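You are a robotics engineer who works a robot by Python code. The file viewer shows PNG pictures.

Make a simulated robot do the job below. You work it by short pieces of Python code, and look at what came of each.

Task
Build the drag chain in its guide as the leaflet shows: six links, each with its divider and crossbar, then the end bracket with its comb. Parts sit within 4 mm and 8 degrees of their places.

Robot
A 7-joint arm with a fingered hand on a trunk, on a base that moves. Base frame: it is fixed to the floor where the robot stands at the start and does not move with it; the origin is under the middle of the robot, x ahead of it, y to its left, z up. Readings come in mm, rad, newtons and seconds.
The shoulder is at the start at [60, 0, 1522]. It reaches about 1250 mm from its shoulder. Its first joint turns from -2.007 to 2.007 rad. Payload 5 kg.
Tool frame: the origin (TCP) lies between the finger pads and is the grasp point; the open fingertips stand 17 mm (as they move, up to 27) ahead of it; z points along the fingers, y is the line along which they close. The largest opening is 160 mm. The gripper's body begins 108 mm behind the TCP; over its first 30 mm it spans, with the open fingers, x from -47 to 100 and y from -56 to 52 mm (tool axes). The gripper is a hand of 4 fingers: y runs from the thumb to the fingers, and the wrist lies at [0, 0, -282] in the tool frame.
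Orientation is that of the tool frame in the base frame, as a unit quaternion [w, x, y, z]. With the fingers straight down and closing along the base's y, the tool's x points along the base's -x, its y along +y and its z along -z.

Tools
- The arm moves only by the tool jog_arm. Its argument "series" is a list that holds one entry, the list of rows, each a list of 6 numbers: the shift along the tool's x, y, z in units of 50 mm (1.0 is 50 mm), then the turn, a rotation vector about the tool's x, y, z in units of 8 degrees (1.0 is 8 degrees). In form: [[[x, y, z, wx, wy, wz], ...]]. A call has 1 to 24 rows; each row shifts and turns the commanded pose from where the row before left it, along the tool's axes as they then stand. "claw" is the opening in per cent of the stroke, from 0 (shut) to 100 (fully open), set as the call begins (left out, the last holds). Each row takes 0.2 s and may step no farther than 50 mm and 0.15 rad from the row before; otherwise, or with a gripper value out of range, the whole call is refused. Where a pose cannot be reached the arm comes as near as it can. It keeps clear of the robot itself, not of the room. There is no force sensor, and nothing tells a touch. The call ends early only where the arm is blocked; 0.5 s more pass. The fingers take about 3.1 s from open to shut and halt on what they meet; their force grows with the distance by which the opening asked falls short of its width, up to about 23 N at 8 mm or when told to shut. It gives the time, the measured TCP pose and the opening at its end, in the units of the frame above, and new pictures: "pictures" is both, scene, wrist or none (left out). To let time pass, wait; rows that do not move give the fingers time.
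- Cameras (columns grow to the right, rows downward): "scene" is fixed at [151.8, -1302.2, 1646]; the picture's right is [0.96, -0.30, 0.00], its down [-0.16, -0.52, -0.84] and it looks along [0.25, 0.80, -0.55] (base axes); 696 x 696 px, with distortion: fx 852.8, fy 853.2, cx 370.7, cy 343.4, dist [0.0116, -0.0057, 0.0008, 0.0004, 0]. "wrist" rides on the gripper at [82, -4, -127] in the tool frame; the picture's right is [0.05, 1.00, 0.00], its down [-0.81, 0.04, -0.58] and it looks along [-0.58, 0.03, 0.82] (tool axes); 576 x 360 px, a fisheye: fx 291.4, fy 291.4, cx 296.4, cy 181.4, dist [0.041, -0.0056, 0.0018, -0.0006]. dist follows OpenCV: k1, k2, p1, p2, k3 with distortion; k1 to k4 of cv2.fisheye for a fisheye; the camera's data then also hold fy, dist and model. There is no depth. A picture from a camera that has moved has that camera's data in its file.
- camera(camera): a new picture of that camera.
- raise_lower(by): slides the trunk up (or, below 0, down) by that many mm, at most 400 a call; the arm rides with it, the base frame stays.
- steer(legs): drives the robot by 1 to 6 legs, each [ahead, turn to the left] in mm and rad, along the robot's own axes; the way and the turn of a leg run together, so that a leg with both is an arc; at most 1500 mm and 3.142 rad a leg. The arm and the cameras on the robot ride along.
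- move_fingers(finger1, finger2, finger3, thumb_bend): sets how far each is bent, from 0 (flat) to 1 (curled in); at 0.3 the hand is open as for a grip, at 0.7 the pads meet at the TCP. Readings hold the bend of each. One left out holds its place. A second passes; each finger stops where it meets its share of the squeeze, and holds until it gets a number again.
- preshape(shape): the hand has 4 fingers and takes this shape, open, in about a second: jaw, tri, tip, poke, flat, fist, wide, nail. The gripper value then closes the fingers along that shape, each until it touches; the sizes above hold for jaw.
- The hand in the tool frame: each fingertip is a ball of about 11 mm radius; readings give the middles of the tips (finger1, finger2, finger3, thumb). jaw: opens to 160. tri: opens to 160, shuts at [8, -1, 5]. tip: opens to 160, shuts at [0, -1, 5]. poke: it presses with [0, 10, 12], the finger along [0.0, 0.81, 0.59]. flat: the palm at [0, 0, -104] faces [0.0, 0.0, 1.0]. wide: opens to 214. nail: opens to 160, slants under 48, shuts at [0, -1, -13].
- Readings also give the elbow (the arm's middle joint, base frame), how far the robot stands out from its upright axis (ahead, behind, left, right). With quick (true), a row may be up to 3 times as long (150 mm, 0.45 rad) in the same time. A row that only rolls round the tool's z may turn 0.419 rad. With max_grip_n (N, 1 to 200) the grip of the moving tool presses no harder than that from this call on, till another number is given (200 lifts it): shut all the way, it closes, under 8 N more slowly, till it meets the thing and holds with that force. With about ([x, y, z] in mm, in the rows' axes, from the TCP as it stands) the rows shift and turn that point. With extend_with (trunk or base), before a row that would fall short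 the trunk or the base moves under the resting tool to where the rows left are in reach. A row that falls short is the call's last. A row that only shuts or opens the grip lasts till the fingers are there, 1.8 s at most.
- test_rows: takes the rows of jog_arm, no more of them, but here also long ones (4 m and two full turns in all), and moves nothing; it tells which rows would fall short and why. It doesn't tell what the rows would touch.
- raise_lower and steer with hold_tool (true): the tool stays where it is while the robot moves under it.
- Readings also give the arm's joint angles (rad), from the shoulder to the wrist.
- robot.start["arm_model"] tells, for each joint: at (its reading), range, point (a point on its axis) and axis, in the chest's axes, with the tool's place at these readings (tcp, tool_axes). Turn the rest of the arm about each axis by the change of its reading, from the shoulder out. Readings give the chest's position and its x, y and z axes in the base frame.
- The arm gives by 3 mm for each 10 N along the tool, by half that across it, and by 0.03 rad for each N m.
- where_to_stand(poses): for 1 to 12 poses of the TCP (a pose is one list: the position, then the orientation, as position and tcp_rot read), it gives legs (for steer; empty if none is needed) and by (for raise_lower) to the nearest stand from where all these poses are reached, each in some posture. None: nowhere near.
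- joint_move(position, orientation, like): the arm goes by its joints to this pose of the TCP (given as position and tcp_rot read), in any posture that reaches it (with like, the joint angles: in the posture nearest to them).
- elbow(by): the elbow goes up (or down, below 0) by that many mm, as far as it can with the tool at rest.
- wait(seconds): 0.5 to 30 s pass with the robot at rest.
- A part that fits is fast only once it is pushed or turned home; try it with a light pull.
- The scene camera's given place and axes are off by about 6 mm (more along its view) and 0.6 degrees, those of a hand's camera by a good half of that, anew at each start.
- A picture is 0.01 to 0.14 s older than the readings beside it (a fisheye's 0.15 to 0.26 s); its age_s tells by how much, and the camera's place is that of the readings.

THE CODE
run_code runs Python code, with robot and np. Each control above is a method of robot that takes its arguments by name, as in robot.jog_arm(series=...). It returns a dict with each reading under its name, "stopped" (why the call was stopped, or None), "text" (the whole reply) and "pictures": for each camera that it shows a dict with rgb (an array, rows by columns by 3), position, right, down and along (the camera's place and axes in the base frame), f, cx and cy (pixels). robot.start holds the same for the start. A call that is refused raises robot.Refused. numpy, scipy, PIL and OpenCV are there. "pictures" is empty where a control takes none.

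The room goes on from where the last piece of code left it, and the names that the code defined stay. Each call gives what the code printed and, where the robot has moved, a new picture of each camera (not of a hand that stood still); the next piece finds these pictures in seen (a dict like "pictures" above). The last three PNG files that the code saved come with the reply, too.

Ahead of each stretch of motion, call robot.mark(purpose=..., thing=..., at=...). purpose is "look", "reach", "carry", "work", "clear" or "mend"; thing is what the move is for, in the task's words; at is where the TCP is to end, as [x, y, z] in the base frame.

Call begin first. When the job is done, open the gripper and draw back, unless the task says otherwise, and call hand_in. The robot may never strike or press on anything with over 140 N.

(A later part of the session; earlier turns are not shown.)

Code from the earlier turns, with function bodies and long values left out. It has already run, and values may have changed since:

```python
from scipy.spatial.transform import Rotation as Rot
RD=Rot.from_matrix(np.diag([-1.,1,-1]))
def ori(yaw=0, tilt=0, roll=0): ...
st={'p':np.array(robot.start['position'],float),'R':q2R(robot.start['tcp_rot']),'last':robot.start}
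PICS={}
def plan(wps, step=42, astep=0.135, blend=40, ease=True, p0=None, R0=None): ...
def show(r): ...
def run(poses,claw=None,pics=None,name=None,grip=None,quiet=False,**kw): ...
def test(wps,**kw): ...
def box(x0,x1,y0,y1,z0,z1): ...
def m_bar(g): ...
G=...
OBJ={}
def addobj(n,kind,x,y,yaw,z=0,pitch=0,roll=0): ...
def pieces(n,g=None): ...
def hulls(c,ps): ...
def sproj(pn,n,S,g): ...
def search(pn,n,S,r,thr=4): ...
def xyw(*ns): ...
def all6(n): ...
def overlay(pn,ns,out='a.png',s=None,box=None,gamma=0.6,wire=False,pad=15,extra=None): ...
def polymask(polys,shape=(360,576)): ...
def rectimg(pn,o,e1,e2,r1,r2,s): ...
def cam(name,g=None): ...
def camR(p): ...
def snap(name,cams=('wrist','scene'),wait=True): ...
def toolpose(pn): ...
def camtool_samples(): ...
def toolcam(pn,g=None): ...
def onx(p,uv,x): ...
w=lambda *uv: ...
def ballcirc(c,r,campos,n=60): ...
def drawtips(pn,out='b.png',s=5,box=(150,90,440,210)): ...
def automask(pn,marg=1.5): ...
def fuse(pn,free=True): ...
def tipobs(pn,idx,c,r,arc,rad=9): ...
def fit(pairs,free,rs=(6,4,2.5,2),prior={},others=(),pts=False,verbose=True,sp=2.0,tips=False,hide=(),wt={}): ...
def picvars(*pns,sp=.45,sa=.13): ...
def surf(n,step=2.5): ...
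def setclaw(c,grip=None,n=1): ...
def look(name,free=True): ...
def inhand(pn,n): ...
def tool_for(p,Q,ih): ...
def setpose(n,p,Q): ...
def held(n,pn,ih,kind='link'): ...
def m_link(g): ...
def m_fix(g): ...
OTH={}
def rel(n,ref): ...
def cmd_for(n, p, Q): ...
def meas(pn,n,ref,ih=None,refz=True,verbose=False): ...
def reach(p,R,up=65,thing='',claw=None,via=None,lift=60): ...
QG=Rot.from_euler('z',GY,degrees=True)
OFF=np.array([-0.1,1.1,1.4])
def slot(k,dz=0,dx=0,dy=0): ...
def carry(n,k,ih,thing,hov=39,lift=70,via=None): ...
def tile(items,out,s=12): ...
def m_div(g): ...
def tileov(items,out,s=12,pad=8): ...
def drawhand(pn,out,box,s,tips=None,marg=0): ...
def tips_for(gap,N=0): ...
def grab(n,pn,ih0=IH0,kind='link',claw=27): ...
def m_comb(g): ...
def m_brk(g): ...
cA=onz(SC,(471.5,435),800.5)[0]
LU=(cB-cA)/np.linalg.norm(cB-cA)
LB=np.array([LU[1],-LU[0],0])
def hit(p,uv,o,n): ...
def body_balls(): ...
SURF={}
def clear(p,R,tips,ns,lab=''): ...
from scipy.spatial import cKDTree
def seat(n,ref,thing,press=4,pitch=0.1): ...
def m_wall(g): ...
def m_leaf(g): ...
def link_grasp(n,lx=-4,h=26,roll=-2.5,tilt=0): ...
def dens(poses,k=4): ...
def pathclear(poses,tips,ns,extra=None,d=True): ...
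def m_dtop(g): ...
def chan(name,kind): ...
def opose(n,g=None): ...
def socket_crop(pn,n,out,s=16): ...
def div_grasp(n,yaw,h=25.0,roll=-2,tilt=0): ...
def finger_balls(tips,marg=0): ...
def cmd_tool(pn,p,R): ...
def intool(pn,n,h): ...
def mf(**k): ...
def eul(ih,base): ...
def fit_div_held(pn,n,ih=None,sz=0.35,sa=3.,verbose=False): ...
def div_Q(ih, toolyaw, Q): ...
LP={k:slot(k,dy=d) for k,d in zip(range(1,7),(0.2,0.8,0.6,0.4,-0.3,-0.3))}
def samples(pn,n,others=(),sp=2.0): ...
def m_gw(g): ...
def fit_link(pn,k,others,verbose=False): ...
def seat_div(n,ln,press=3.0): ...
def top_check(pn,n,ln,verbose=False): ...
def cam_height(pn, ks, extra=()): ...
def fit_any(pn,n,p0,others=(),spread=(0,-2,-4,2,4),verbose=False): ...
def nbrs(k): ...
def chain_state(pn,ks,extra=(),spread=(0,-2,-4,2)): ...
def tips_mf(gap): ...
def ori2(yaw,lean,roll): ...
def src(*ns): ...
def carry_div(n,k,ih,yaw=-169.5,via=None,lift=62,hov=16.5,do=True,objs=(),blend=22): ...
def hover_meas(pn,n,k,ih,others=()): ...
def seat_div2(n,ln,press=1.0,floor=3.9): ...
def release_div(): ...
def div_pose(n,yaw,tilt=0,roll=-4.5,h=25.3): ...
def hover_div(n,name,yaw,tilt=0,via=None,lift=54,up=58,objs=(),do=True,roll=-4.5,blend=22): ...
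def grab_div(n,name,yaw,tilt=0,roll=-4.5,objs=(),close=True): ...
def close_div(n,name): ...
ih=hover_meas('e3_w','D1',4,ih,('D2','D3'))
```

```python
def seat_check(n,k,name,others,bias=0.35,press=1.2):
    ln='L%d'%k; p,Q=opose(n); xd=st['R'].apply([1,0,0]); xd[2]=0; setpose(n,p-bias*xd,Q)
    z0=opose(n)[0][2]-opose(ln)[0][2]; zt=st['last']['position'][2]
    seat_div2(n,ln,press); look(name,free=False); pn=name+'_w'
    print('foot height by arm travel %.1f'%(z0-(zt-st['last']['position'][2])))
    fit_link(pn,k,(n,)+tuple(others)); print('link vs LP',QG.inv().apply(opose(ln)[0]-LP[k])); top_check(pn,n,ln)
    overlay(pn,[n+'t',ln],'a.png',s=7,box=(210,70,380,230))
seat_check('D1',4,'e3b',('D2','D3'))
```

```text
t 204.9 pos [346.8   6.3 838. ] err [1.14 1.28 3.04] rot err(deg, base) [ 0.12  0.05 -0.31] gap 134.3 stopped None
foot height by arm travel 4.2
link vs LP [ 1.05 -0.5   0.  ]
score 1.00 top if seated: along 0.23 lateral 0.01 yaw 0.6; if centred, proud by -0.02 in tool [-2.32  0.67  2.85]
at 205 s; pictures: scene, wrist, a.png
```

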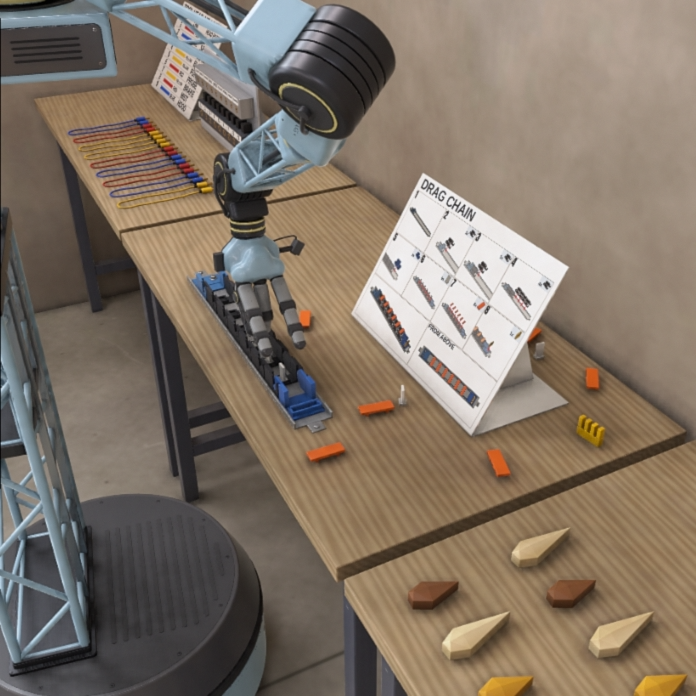

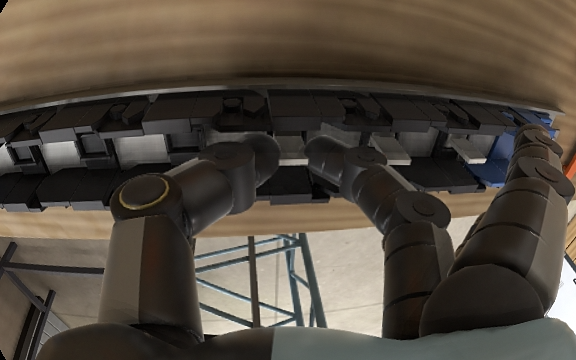

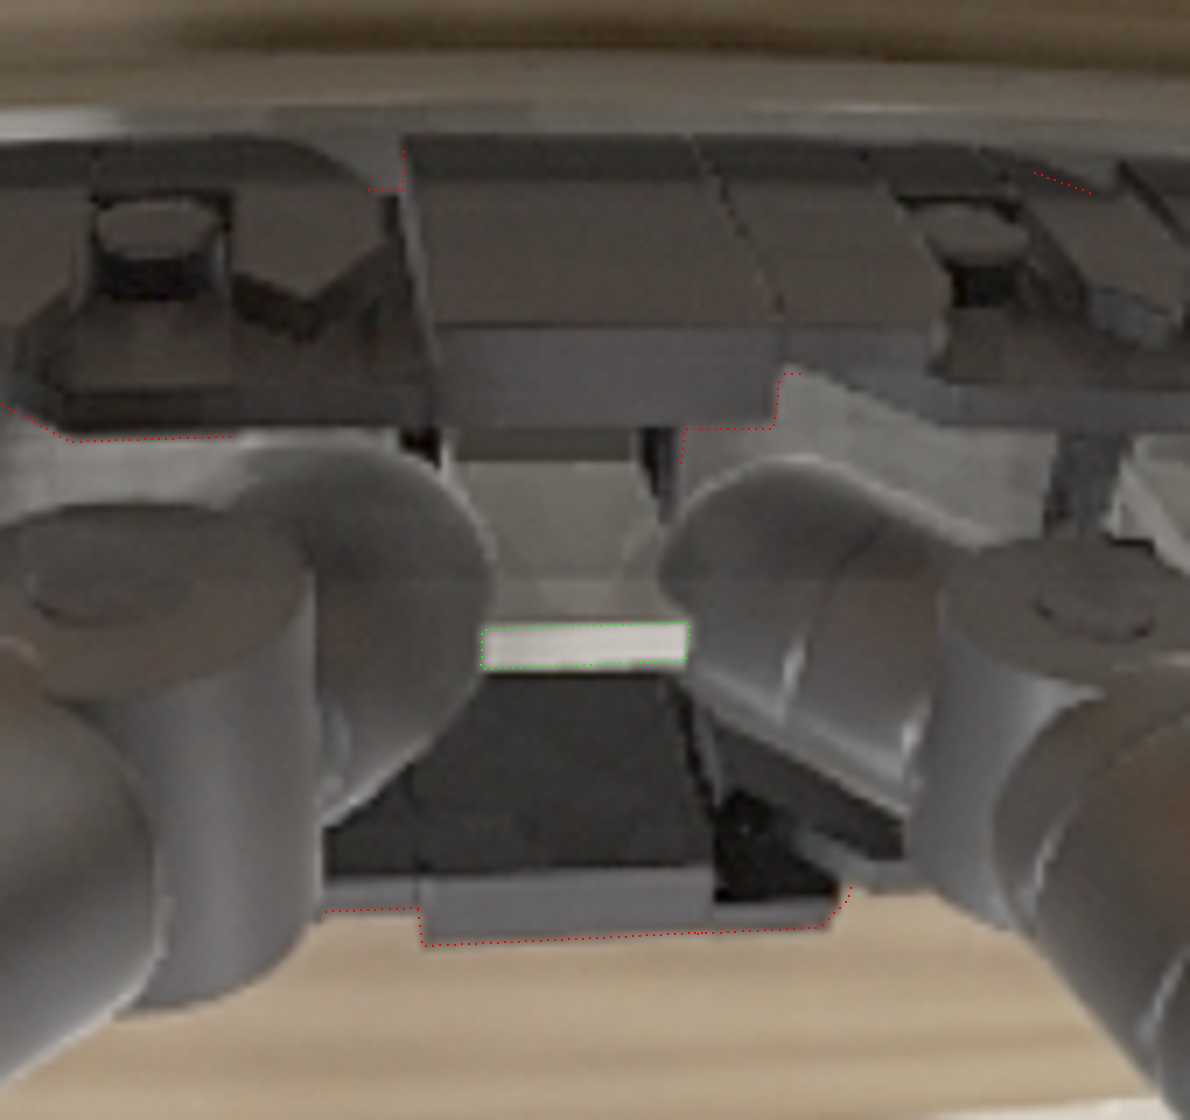

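```python
setpose('D1',LP[4]+[0,0,3.9],QG)
print(opose('D4')[0],G['D4.yaw'])
fit([('e3b_s','D4'),('d2_w','D4'),('d2_w','D4t')],xyw('D4'),rs=(4,3,2),sp=0.7)
tileov([('e3b_s','D4'),('d2_w','D4')],'b.png',s=12,pad=10)
p,R=div_pose('D4',-208); clear(p,R,tips_mf(26),['LF','B2','D4'])
PP=hover_div('D4','d4',-208,objs=('D1','D2','D3','L4','L5','LF','E1','D4'),do=False); test(PP); print(len(PP))
```

```text
[ 546.72 -223.47  800.32] 61.60112609855626
n 163 med 0.32 D4.x=546.89(0.12) D4.y=-223.49(0.22) D4.yaw=78.82(1.11)
 table [45.3 14.9 45.3 11.2] LF:[ 77.9  55.4 125.2  35.7] palm 62 wrist 101 cam 31 B2:[93.4 12.3 79.5 31.1] D4:[86.9  5.1 86.9  5.1]
D1 3 (at [346.   5. 840.], ball [  0. -26.   4.]); D2 10 (at [346.   5. 840.], ball [ 0. 38. -6.]); D3 36 (at [346.   5. 840.], ball [-30. 126. -16.]); L4 6 (at [346.   5. 840.], ball [  0. -31.  -6.]); L5 7 (at [346.   5. 840.], ball [ 0. 28.  3.]); LF 43 (at [ 547. -224.  856.], ball [  84.   -4. -131.]); E1 34 (at [346.   5. 840.], ball [ 30. 126. -16.]); D4 14 (at [ 547. -224.  856.], ball [  0. -26.   4.])
every row is in reach
fingertips at the last pose, as now bent (base frame): [[553.0, -351.0, 883.0], [544.0, -239.0, 852.0], [494.0, -339.0, 883.0], [551.0, -205.0, 853.0]]
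11
at 205 s; pictures: scene, wrist, b.png
```

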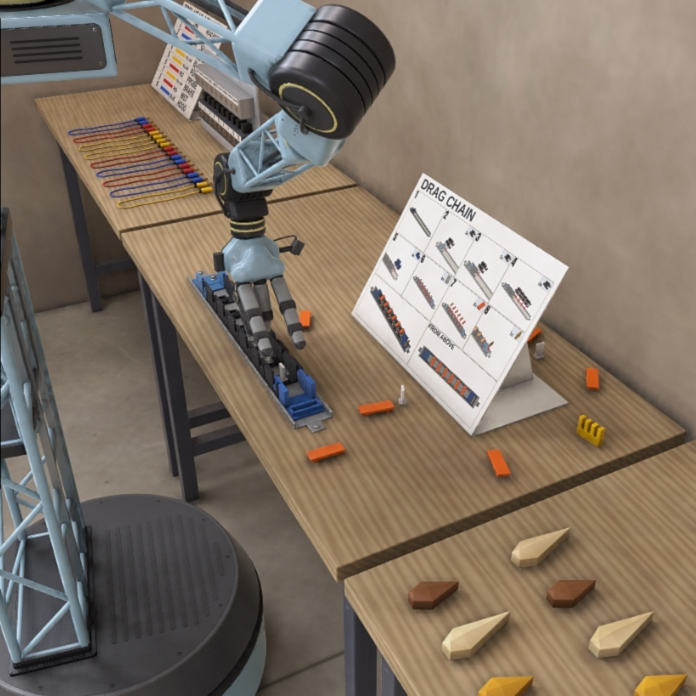

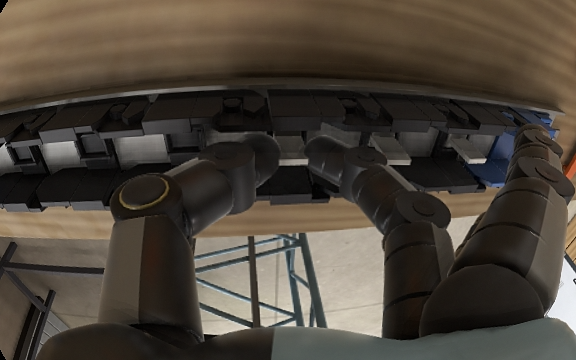

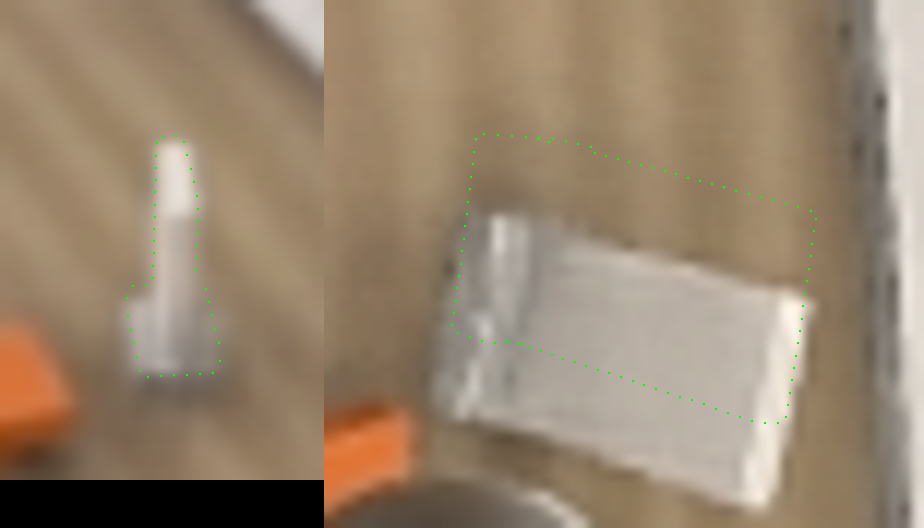

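```python
setpose('D4',[545,-229,800.32],Rot.from_euler('z',66,degrees=True))
fit([('e3b_s','D4'),('d2_w','D4'),('d2_w','D4t')],xyw('D4'),rs=(4,3,2,2),sp=0.7)
tileov([('e3b_s','D4'),('d2_w','D4')],'b.png',s=12,pad=10)
p,R=div_pose('D4',-208); clear(p,R,tips_mf(26),['LF','B2','D4'])
```

```text
n 268 med 0.28 D4.x=545.41(0.10) D4.y=-229.72(0.07) D4.yaw=73.83(1.02)
 table [45.3 14.9 45.3 11.2] LF:[ 88.4  59.6 134.   36.2] palm 63 wrist 103 cam 34 B2:[95.3 10.  80.6 27.1] D4:[86.9  5.1 86.9  5.1]
at 205 s; pictures: b.png
```

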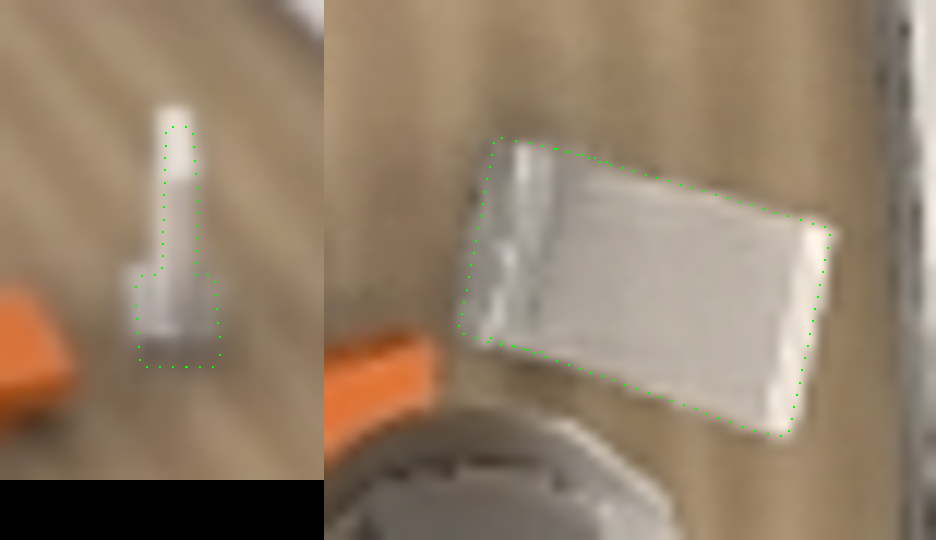

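```python
setpose('D4',[546,-226,800.32],Rot.from_euler('z',72,degrees=True))
release_div()
hover_div('D4','d4',-208,objs=('LF','D2','D4'))
```

```text
bend [0.0, 0.64, 0.0, 0.62] tips [[29.1, 126.0, -16.3], [0.7, 23.2, 5.8], [-29.7, 126.1, -15.8], [0.4, -27.9, 4.4]] t 206.2
LF 47 (at [ 546. -227.  856.], ball [  84.   -4. -131.]); D2 10 (at [346.   5. 840.], ball [ 0. 38. -6.]); D4 14 (at [ 546. -227.  856.], ball [  0. -26.   4.])
t 209.0 pos [ 546.3 -226.3  858.7] err [0.07 0.41 2.3 ] rot err(deg, base) [-0.24  0.13 -0.08] gap 142.7 stopped None
n 257 med 0.22 D4.x=544.57(0.04) D4.y=-227.85(0.05) D4.yaw=74.47(0.48)
at 210 s; pictures: scene, wrist, a.png
```

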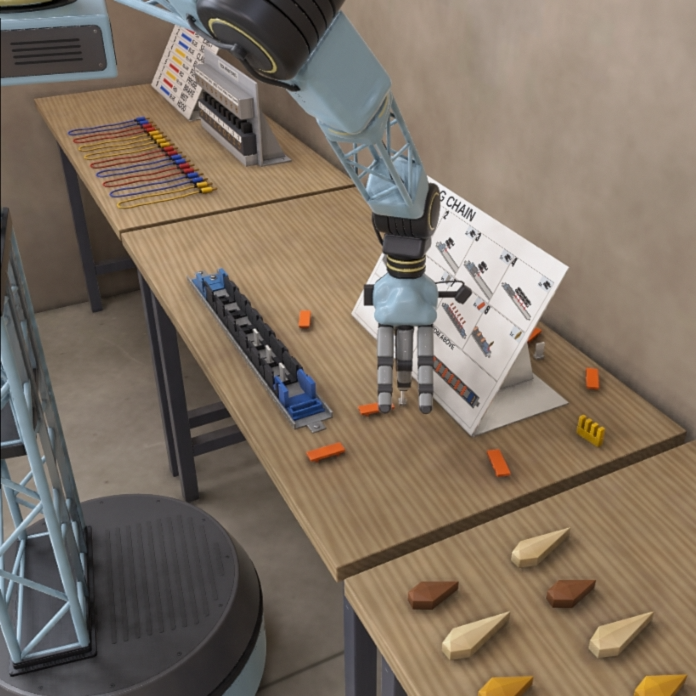

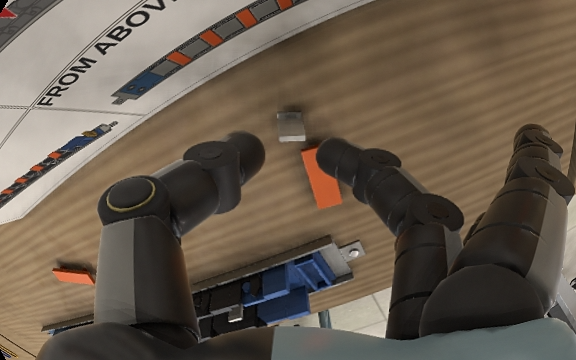

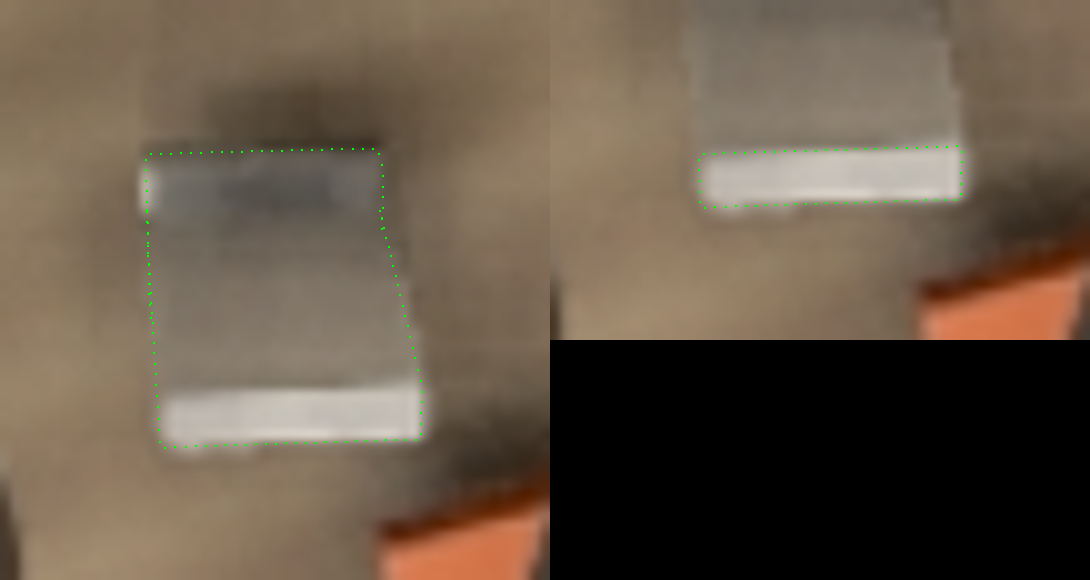

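```python
OTH[('d4_w','B2')]=()
fit([('d4_w','B2')],xyw('B2'),rs=(5,4,3,2),sp=1.0)
overlay('d4_w',['B2'],'b.png',s=10,pad=14)
ih=grab_div('D4','d4',-208,objs=('LF','B2','D4'))
```

```text
n 116 med 0.23 B2.x=495.96(0.14) B2.y=-239.32(0.06) B2.yaw=90.96(0.20)
grasp table [45.6 15.5 45.1 11. ] LF:[ 88.6  59.1 133.3  36.4] palm 63 wrist 103 cam 35 B2:[93.8 10.3 79.6 28.5] D4:[86.7  4.3 86.9  6.4]
t 210.5 pos [ 544.7 -225.2  830.4] err [-0.22  2.47  0.9 ] rot err(deg, base) [ 0.   -0.06 -0.37] gap 142.7 stopped None
n 282 med 0.17 D4.x=544.57(0.03) D4.y=-228.08(0.04) D4.yaw=75.43(0.39)
in tool [-0.33  1.21  4.6 ]
bend [0.0, 0.67, 0.0, 0.68] tips [[29.1, 126.0, -16.3], [1.0, 15.1, 7.2], [-29.7, 126.1, -15.8], [0.7, -18.9, 4.9]] t 212.3
n 172 med 0.2 D4.x=544.87(0.04) D4.y=-226.51(0.06) D4.yaw=75.76(0.48)
in hand top [-0.54  0.32  0.79]
at 213 s; pictures: scene, wrist, b.png, a.png
```

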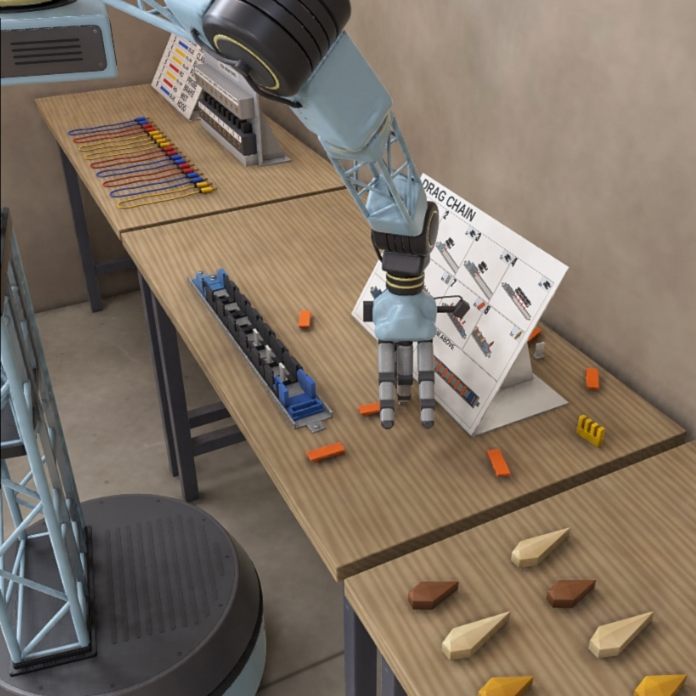

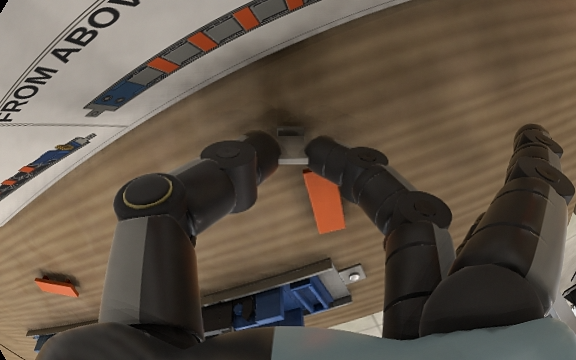

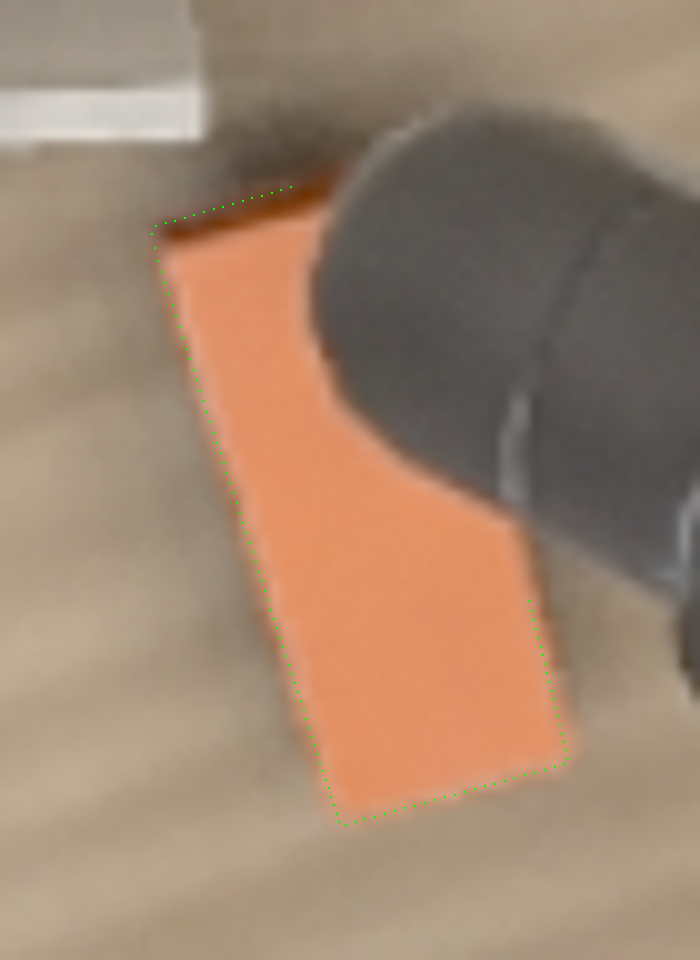

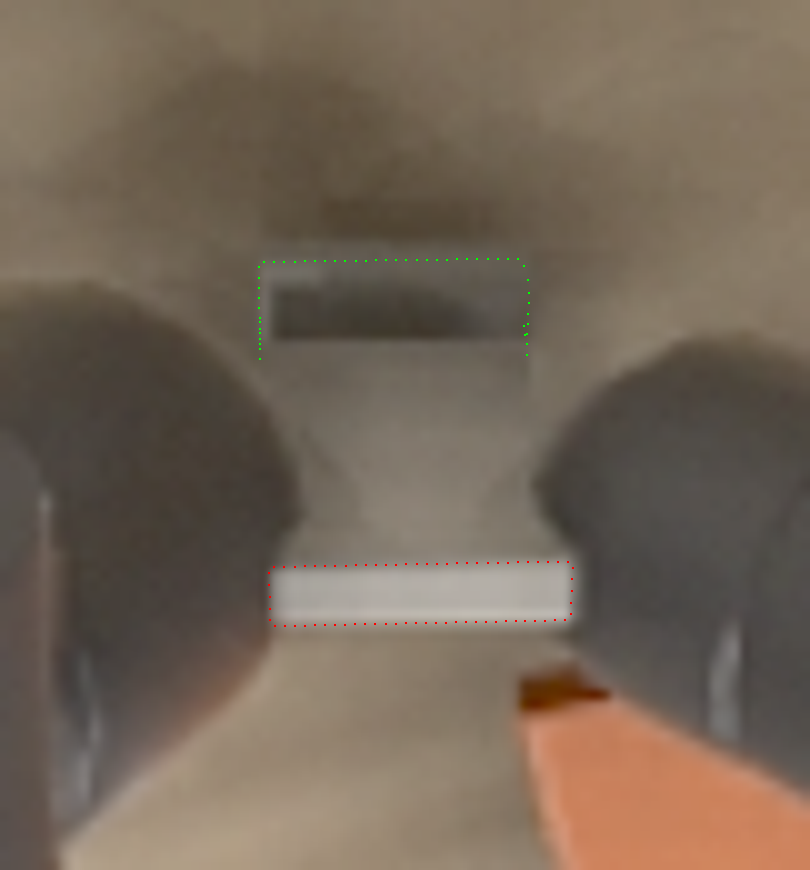

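```python
ihu=ih
PP=carry_div('D4',3,ih,objs=('D1','D2','LF','B1'),lift=58)
look('e4'); ih=hover_meas('e4_w','D4',3,ih,('D1','D2','D3'))
held('D4','e4_w',ihu,'dv'); print('if unmoved',*rel('D4','L3')); held('D4','e4_w',ih,'dv')
overlay('e4_w',['D4','D4t','L3'],'a.png',s=7,box=(210,70,380,230))
```

```text
L3 5 (at [335.  65. 848.], ball [-1. -6. 27.]); GW 26 (at [335.  65. 848.], ball [-1. -6. 27.]); L2 12 (at [335.  65. 848.], ball [  0. -19.   4.]); L4 9 (at [335.  65. 848.], ball [ 1. 19.  4.]); D1 16 (at [335.  65. 848.], ball [  1.  37. -10.]); D2 34 (at [335.  65. 848.], ball [ 29. 126. -16.]); LF 37 (at [ 545. -228.  835.], ball [  84.   -4. -131.]); B1 77 (at [381.   2. 892.], ball [-1. -6. 27.])
seated,open table [50.8 20.6 50.8 17. ] L3:[61.3 12.  60.3  4.8] L2:[102.6  34.5 101.5  10.4] L4:[23.1  7.8 22.5 32.1] D1:[48.2  5.9 49.  65.9] D2:[ 26.2  60.5  28.9 127.4]
14 rows; P [334.86  65.37 847.76] yaw [-171.09   -0.      4.34]
t 215.8 pos [335.6  66.6 848.3] err [0.74 1.23 0.54] rot err(deg, base) [-0.06  0.44 -0.2 ] gap 134.4 stopped None
D4 inhand foot [ 1.06 -2.11 29.76] top [-0.36  0.36  0.6 ] ang [-0.84 -4.79] [-2.78  4.82]
link [334.52  65.09 802.6 ] vs LP [0.95 0.05 0.  ] rel [-0.28  2.22 15.88] [179.03  -0.4   -2.48]
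if unmoved [-0.1   0.61 15.67] [179.82   0.05   0.31]
at 216 s; pictures: scene, wrist, a.png
```

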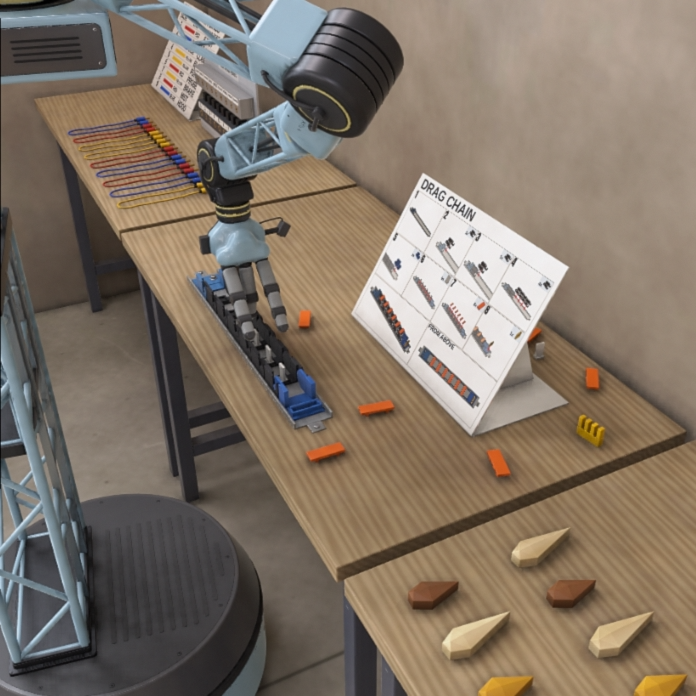

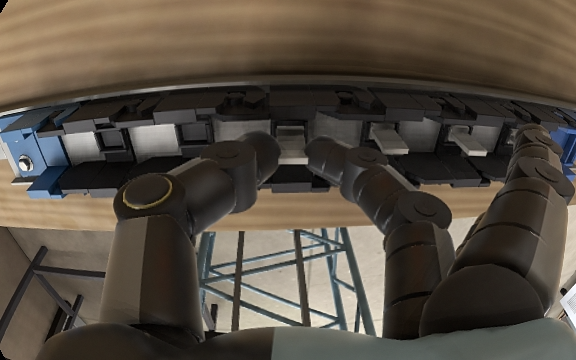

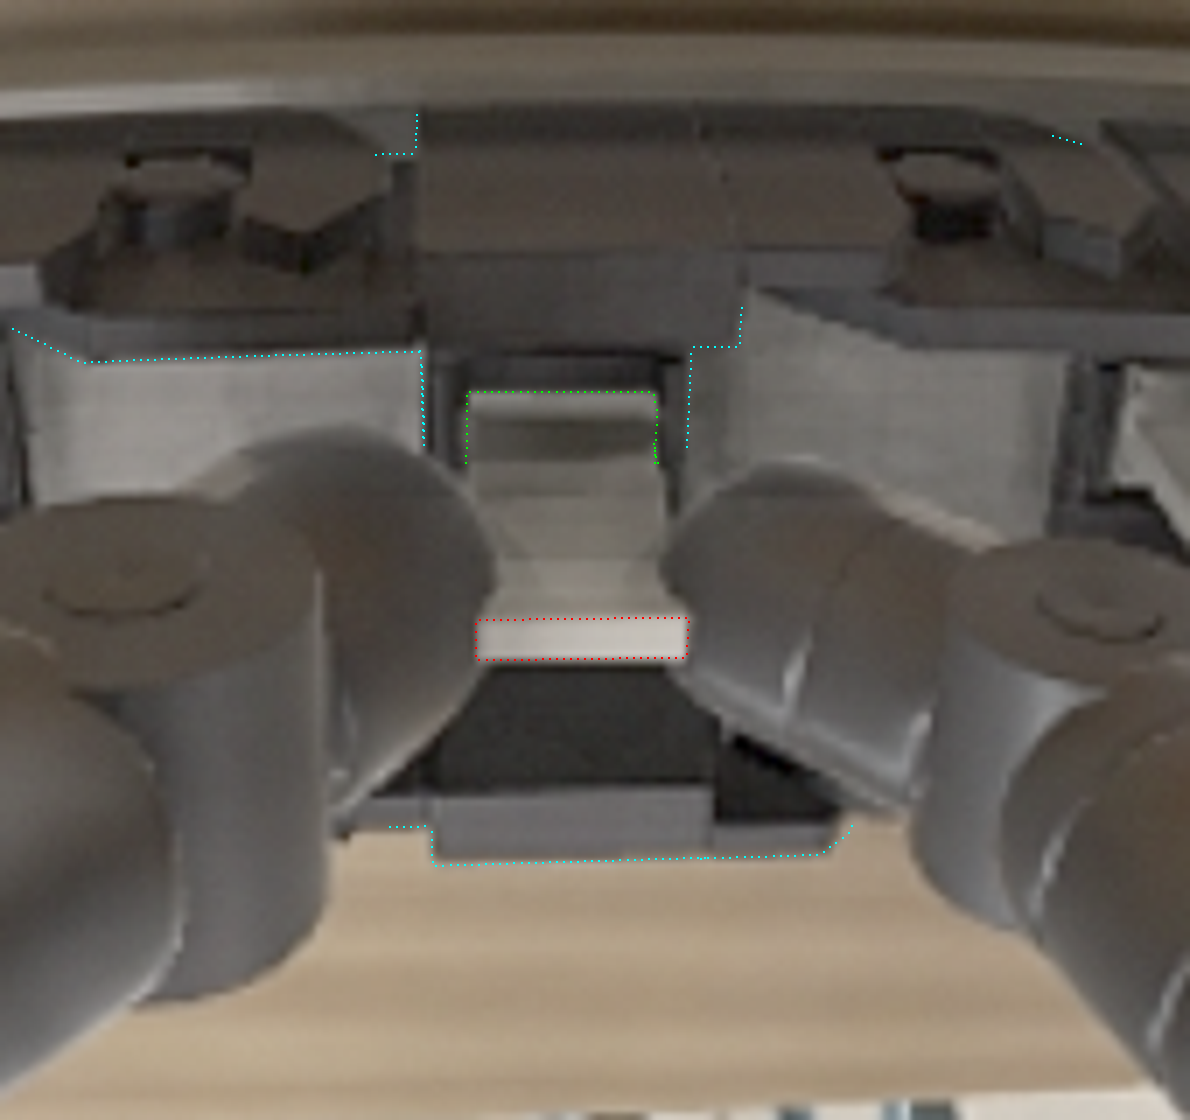

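```python
def mix(a,b,w=0.4): return (a[0]*(1-w)+b[0]*w,Rot.concatenate([a[1],b[1]]).mean([1-w,w]))
held('D4','e4_w',mix(ihu,ih),'dv')
seat_check('D4',3,'e4b',('D1','D2','D3'),bias=0,press=1.3)
```

```text
t 217.8 pos [335.4  66.4 836.3] err [1.46 1.33 1.68] rot err(deg, base) [ 0.01 -0.09 -0.08] gap 134.0 stopped None
foot height by arm travel 3.7
link vs LP [ 0.62 -0.41  0.  ]
score 1.00 top if seated: along 0.12 lateral -0.56 yaw -0.9; if centred, proud by 0.88 in tool [-1.36  0.5   1.06]
at 218 s; pictures: scene, wrist, a.png
```

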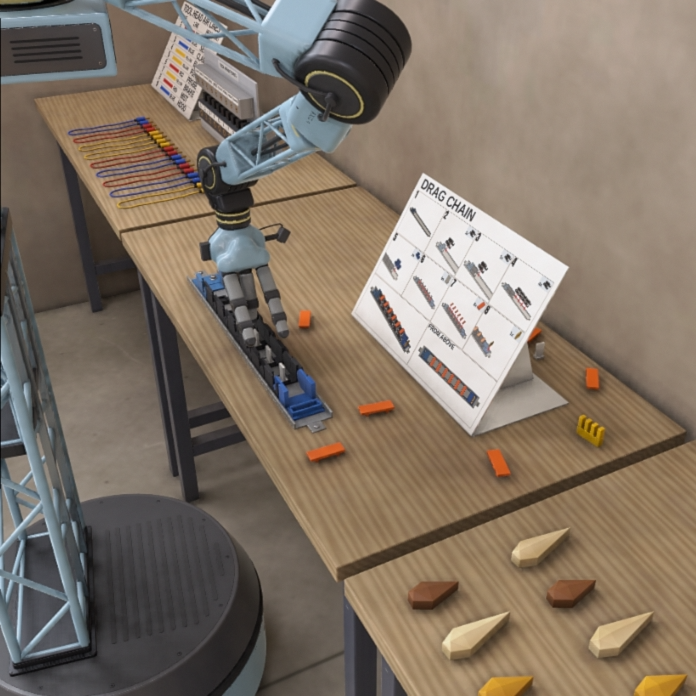

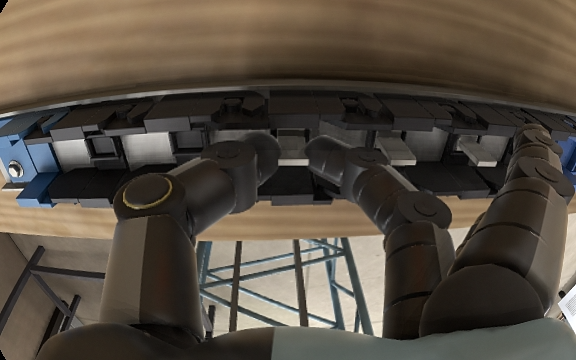

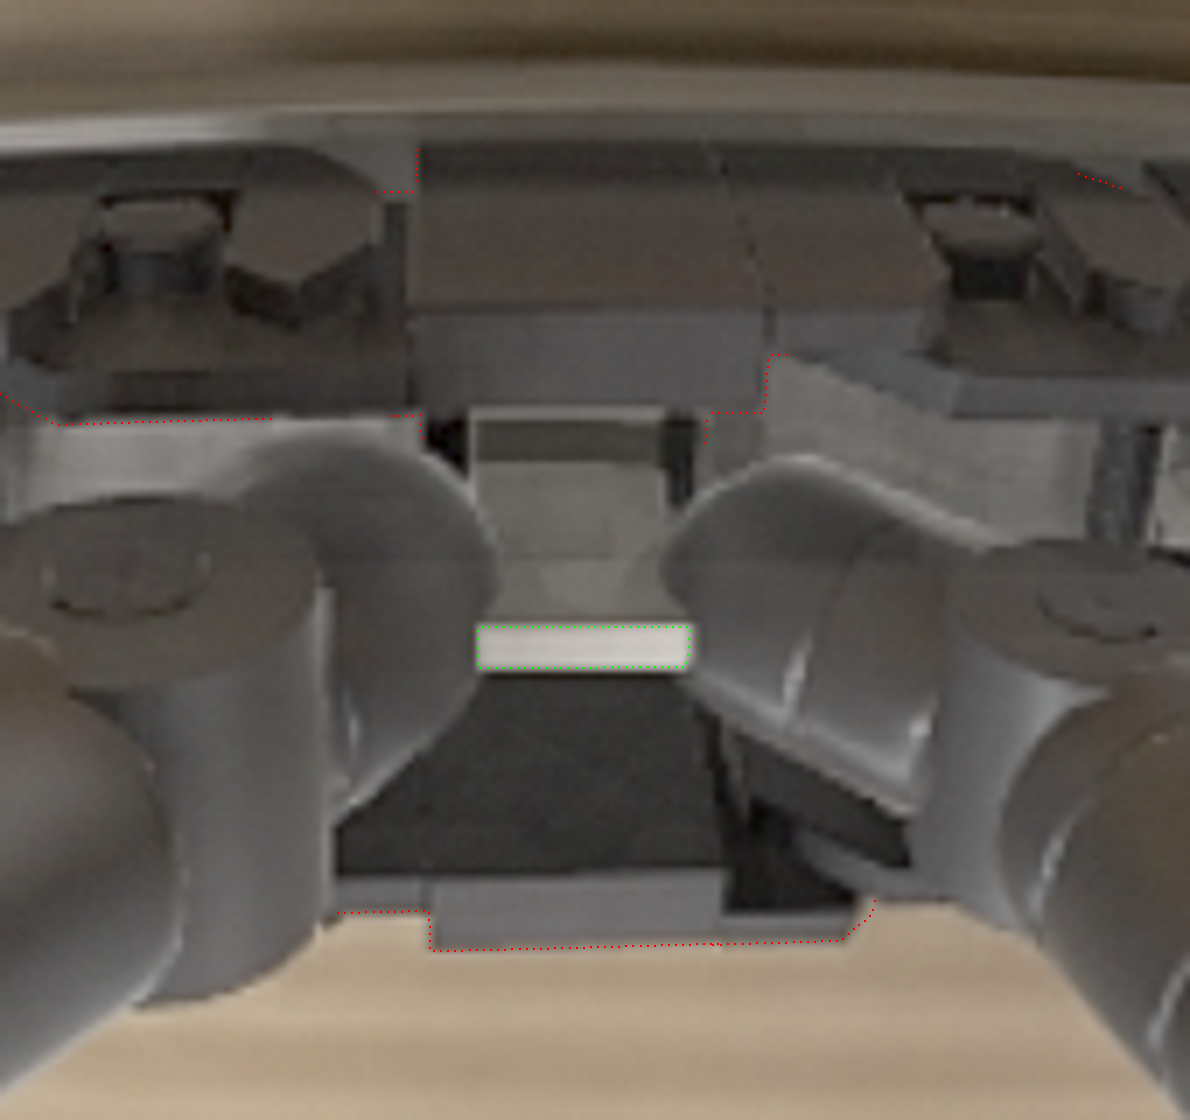

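```python
setpose('D4',LP[3]+[0,0,3.9],QG)
def sb(p): d=np.array(p)[:2]-np.array(cA)[:2]; return np.array([d@LU[:2],d@LB[:2]])
for v in pieces('LF'): print(np.c_[[sb(x) for x in v],v[:,2]].round(0).tolist())
for v in pieces('W'): print(np.c_[[sb(x) for x in v],v[:,2]].round(0).tolist())
for n in('D5','D6','B5','B6','C'): print(n,sb(opose(n)[0]).round(1),G[n+'.yaw'])
overlay('p7_w',['LF','D5','D6','B6','B5'],'a.png',s=2.4,box=(0,0,576,360),wire=True)
overlay('g7_w',['LF','D5','D6','B6','B5'],'b.png',s=2.4,box=(0,0,576,360),wire=True)
print(PICS['p7_w']['tool'][0],PICS['g7_w']['tool'][0])
```

```text
[[0.0, 0.0, 800.0], [422.0, 0.0, 800.0], [422.0, 150.0, 1063.0], [-0.0, 150.0, 1063.0], [-0.0, 4.0, 800.0], [422.0, 4.0, 800.0], [422.0, 155.0, 1060.0], [-0.0, 155.0, 1060.0]]
[[0.0, 0.0, 800.0], [422.0, 0.0, 800.0], [421.0, 190.0, 801.0], [-1.0, 190.0, 801.0], [0.0, 0.0, 802.0], [422.0, 0.0, 802.0], [421.0, 190.0, 803.0], [-1.0, 190.0, 803.0]]
[[81.0, 0.0, 800.0], [81.0, 177.0, 800.0], [81.0, 124.0, 1017.0], [84.0, -0.0, 800.0], [84.0, 177.0, 800.0], [84.0, 124.0, 1017.0]]
[[338.0, -0.0, 800.0], [338.0, 177.0, 800.0], [338.0, 124.0, 1017.0], [341.0, -0.0, 800.0], [341.0, 177.0, 800.0], [341.0, 124.0, 1017.0]]
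[[-445.0, 317.0, 780.0], [555.0, 317.0, 780.0], [555.0, 317.0, 1400.0], [-445.0, 317.0, 1400.0], [-445.0, 321.0, 780.0], [555.0, 321.0, 780.0], [555.0, 321.0, 1400.0], [-445.0, 321.0, 1400.0]]
D5 [133.  228.8] 5.24132171295843
D6 [262.8 232.1] 58.76199382581504
B5 [ 25.8 261. ] -27.29558481358304
B6 [188.1 248.9] 124.88581941896237
C [-92.2 156. ] 19.023447720285972
[ 868.13 -364.16  879.02] [ 869.06 -364.74  832.99]
at 218 s; pictures: a.png, b.png
```

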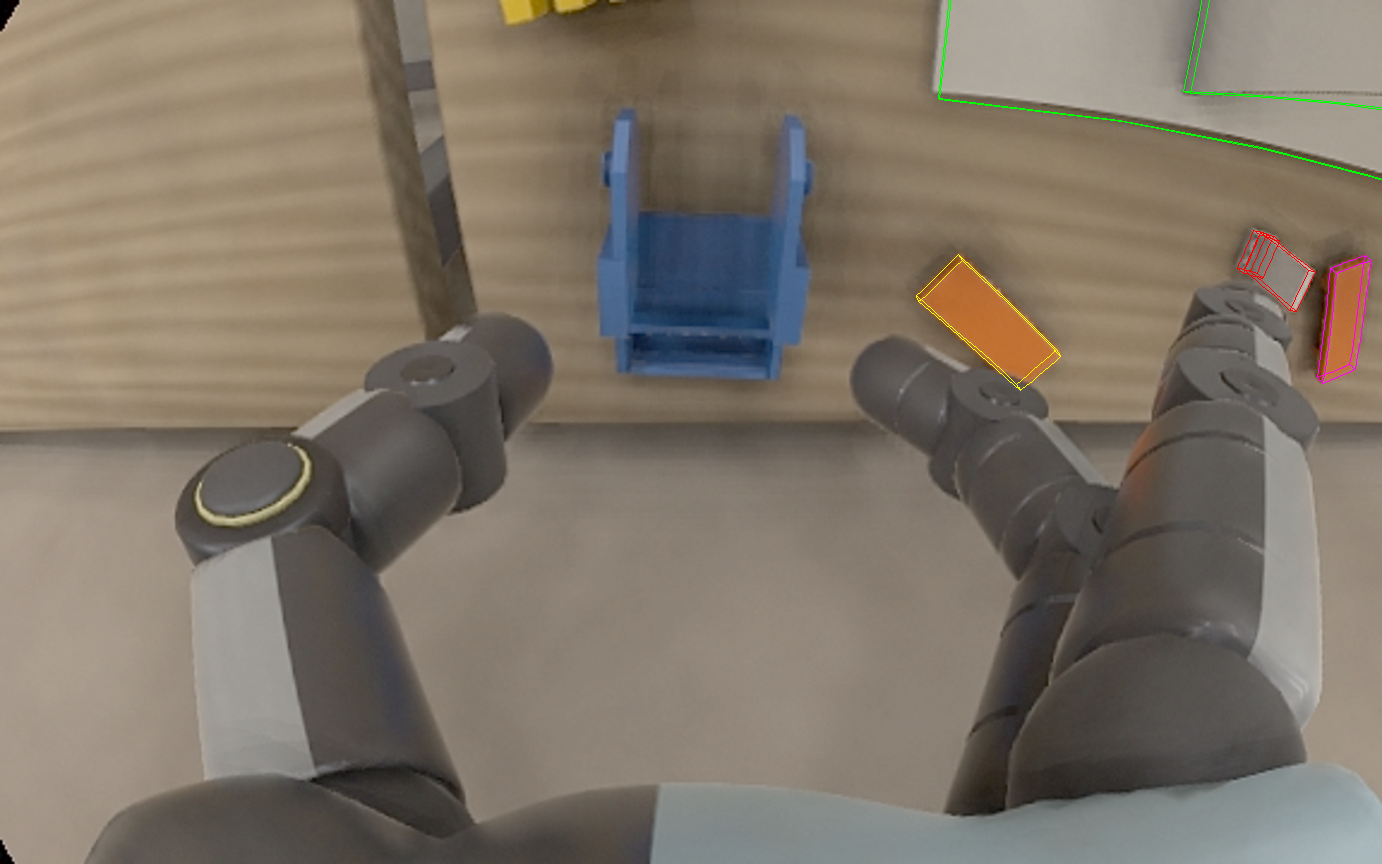

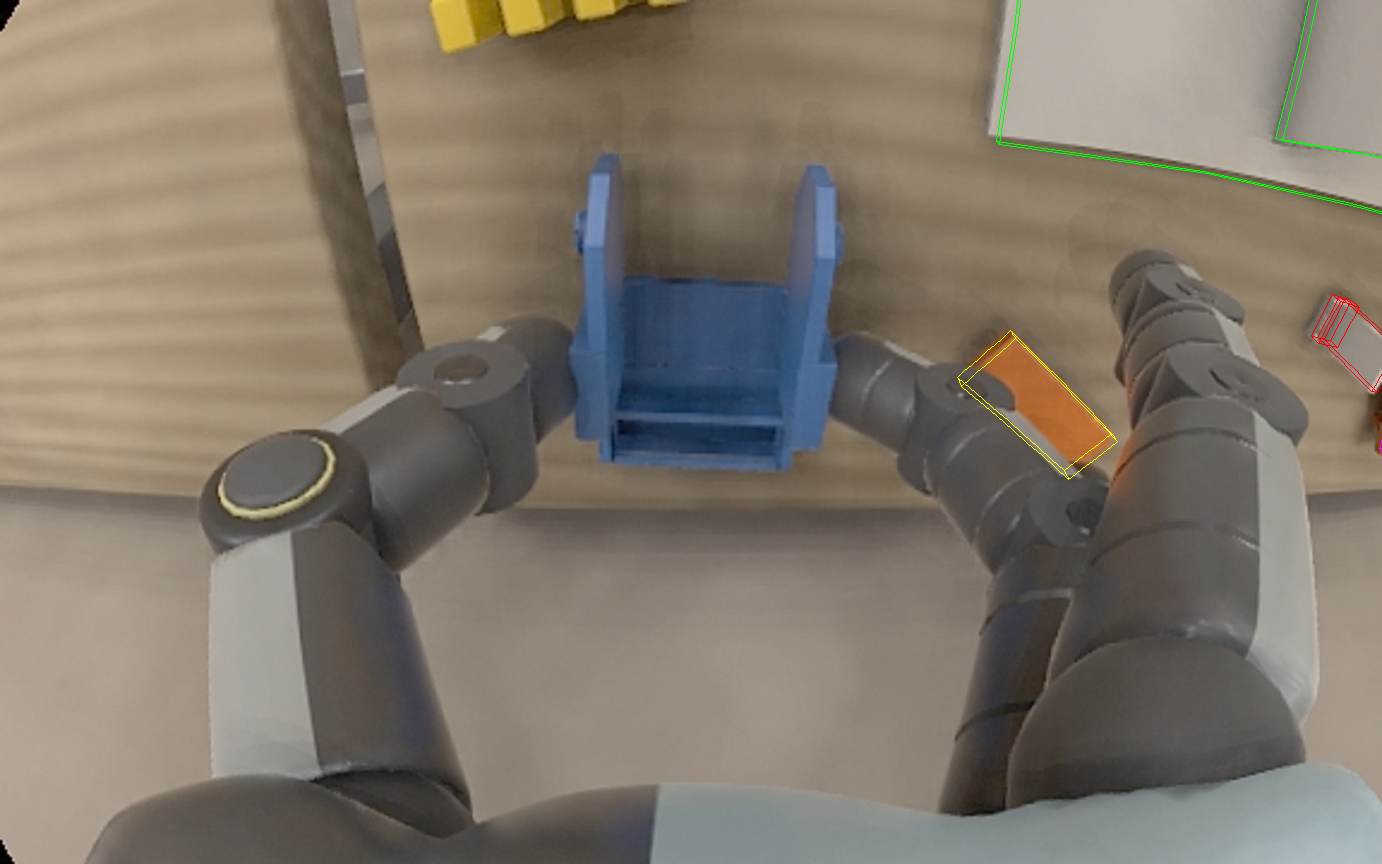

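```python
def SB(s,b,z): return np.r_[np.array(cA)[:2]+s*LU[:2]+b*LB[:2],z]
def tips_fold(gap,y13=24): return [[30,y13,6.5],[0,gap/2+11,6.5],[-30,y13,6.5],[0,-gap/2-13,4.3]]
def prof(PP,tips,ns,p0=None,R0=None,extra=None):
    B=finger_balls(tips)+body_balls()+(extra or []); C=np.array([b[0] for b in B]); r=np.array([b[1] for b in B])
    for p,R in PP:
        o=[]
        for n in ns:
            if n not in SURF or OBJ[n] not in('leaf','wall'): SURF[n]=cKDTree(surf(n,4 if OBJ[n] in('leaf','wall') else 2))
            d=SURF[n].query(p+R.apply(C))[0]-r; j=d.argmin(); o.append('%s %.0f%s'%(n,d[j],C[j].round().astype(int).tolist() if d[j]<30 else ''))
        print(sb(p).round(0),round(p[2]),(R*RD.inv()).as_euler('ZYX',degrees=True).round(0),' | '.join(o))
for t in(0,8,-8):
    for ro in(0,-2):
        p,R=div_pose('D5',-85,t,ro); print(t,ro,end=' '); clear(p,R,tips_fold(26),['LF','W','B6','D5'])
for t in(0,8,-8):
    for ro in(0,-2,-4):
        p,R=div_pose('D6',-31,t,ro); print(t,ro,end=' '); clear(p,R,tips_fold(26),['LF','W','B6'])
```

```text
0 0  table [13.  13.  13.  13.2] LF:[58.2 55.6 52.9 14. ] palm 35 wrist 19 cam 94 W:[ 14.1  16.9  19.7 100.6] palm 27 wrist 16 cam 61 B6:[11.  35.  60.8 30.4] D5:[21.5  5.1 21.5  5.1]
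0 -2  table [13.9 13.9 13.9 12.3] LF:[58.5 55.9 53.2 13.2] palm 31 wrist 11 cam 90 W:[ 16.2  19.   21.8 100.6] palm 31 wrist 26 cam 66 B6:[11.5 35.2 61.  30.1] D5:[21.5  5.1 21.5  5.1]
8 0  table [ 8.9 13.  17.2 13.2] LF:[57.  55.6 54.4 14. ] palm 47 wrist 20 cam 102 W:[ 13.4  16.2  19.  100.6] palm 25 wrist 12 cam 59 B6:[ 9.3 35.1 61.6 30.3] D5:[21.1  5.1 21.4  5.1]
8 -2  table [ 9.7 13.9 18.  12.3] LF:[57.3 55.9 54.8 13.2] palm 43 wrist 12 cam 98 W:[ 15.5  18.3  21.  100.6] palm 30 wrist 22 cam 64 B6:[ 9.6 35.3 61.7 30.1] D5:[21.2  5.1 21.3  5.1]
-8 0  table [17.2 13.   8.9 13.2] LF:[59.6 55.6 51.7 14. ] palm 26 wrist 14 cam 87 W:[ 14.9  17.8  20.5 100.6] palm 29 wrist 19 cam 63 B6:[13.6 34.8 59.8 30.5] D5:[21.4  5.1 21.1  5.1]
-8 -2  table [18.  13.9  9.7 12.3] LF:[60.  55.9 51.9 13.2] palm 22 wrist 6 cam 83 W:[ 17.1  19.9  22.6 100.6] palm 33 wrist 29 cam 67 B6:[14.3 35.2 60.  30.1] D5:[21.3  5.1 21.2  5.1]
0 0  table [13.  13.  13.  13.2] LF:[30.9 51.2 72.5 21.4] palm 45 wrist 22 cam 13 W:[54.4 32.1  9.7 88.8] palm 18 wrist 12 cam 119 B6:[92.4 65.8 42.9 43.8]
0 -2  table [13.9 13.9 13.9 12.3] LF:[31.4 51.5 72.8 20.8] palm 43 wrist 16 cam 13 W:[55.8 33.5 11.2 88.8] palm 22 wrist 19 cam 123 B6:[92.5 66.  43.1 43.5]
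0 -4  table [14.7 14.7 14.7 11.4] LF:[31.8 51.8 73.  20.2] palm 40 wrist 10 cam 14 W:[57.3 34.9 12.6 88.8] palm 25 wrist 26 cam 126 B6:[92.6 66.1 43.4 43.2]
8 0  table [ 8.9 13.  17.2 13.2] LF:[29.3 51.3 73.6 21.3] palm 34 wrist -3 cam -7 W:[60.4 38.2 16.1 88.9] palm 32 wrist 42 cam 134 B6:[91.5 65.7 44.1 43.9]
8 -2  table [ 9.7 13.9 18.  12.3] LF:[29.6 51.5 73.8 20.8] palm 31 wrist -8 cam -6 W:[61.9 39.8 17.7 88.8] palm 36 wrist 49 cam 137 B6:[91.7 65.9 44.4 43.6]
8 -4  table [10.5 14.7 18.9 11.4] LF:[29.9 51.8 74.  20.2] palm 29 wrist -12 cam -5 W:[63.6 41.5 19.3 88.7] palm 39 wrist 56 cam 141 B6:[91.9 66.2 44.8 43.3]
-8 0  table [17.2 13.   8.9 13.2] LF:[33.2 51.1 71.2 21.4] palm 59 wrist 46 cam 34 W:[48.1 26.   3.9 80.5] palm 2 wrist -17 cam 104 B6:[92.9 66.  42.5 43.2]
-8 -2  table [18.  13.9  9.7 12.3] LF:[33.8 51.5 71.5 20.8] palm 56 wrist 40 cam 34 W:[49.3 27.1  5.  83.4] palm 6 wrist -11 cam 107 B6:[92.9 66.  42.5 42.8]
-8 -4  table [18.9 14.7 10.5 11.4] LF:[34.4 51.8 71.8 20.1] palm 53 wrist 34 cam 35 W:[50.5 28.4  6.3 86.2] palm 10 wrist -4 cam 111 B6:[92.9 66.1 42.6 42.3]
at 218 s; pictures: none, as the robot has not moved
```

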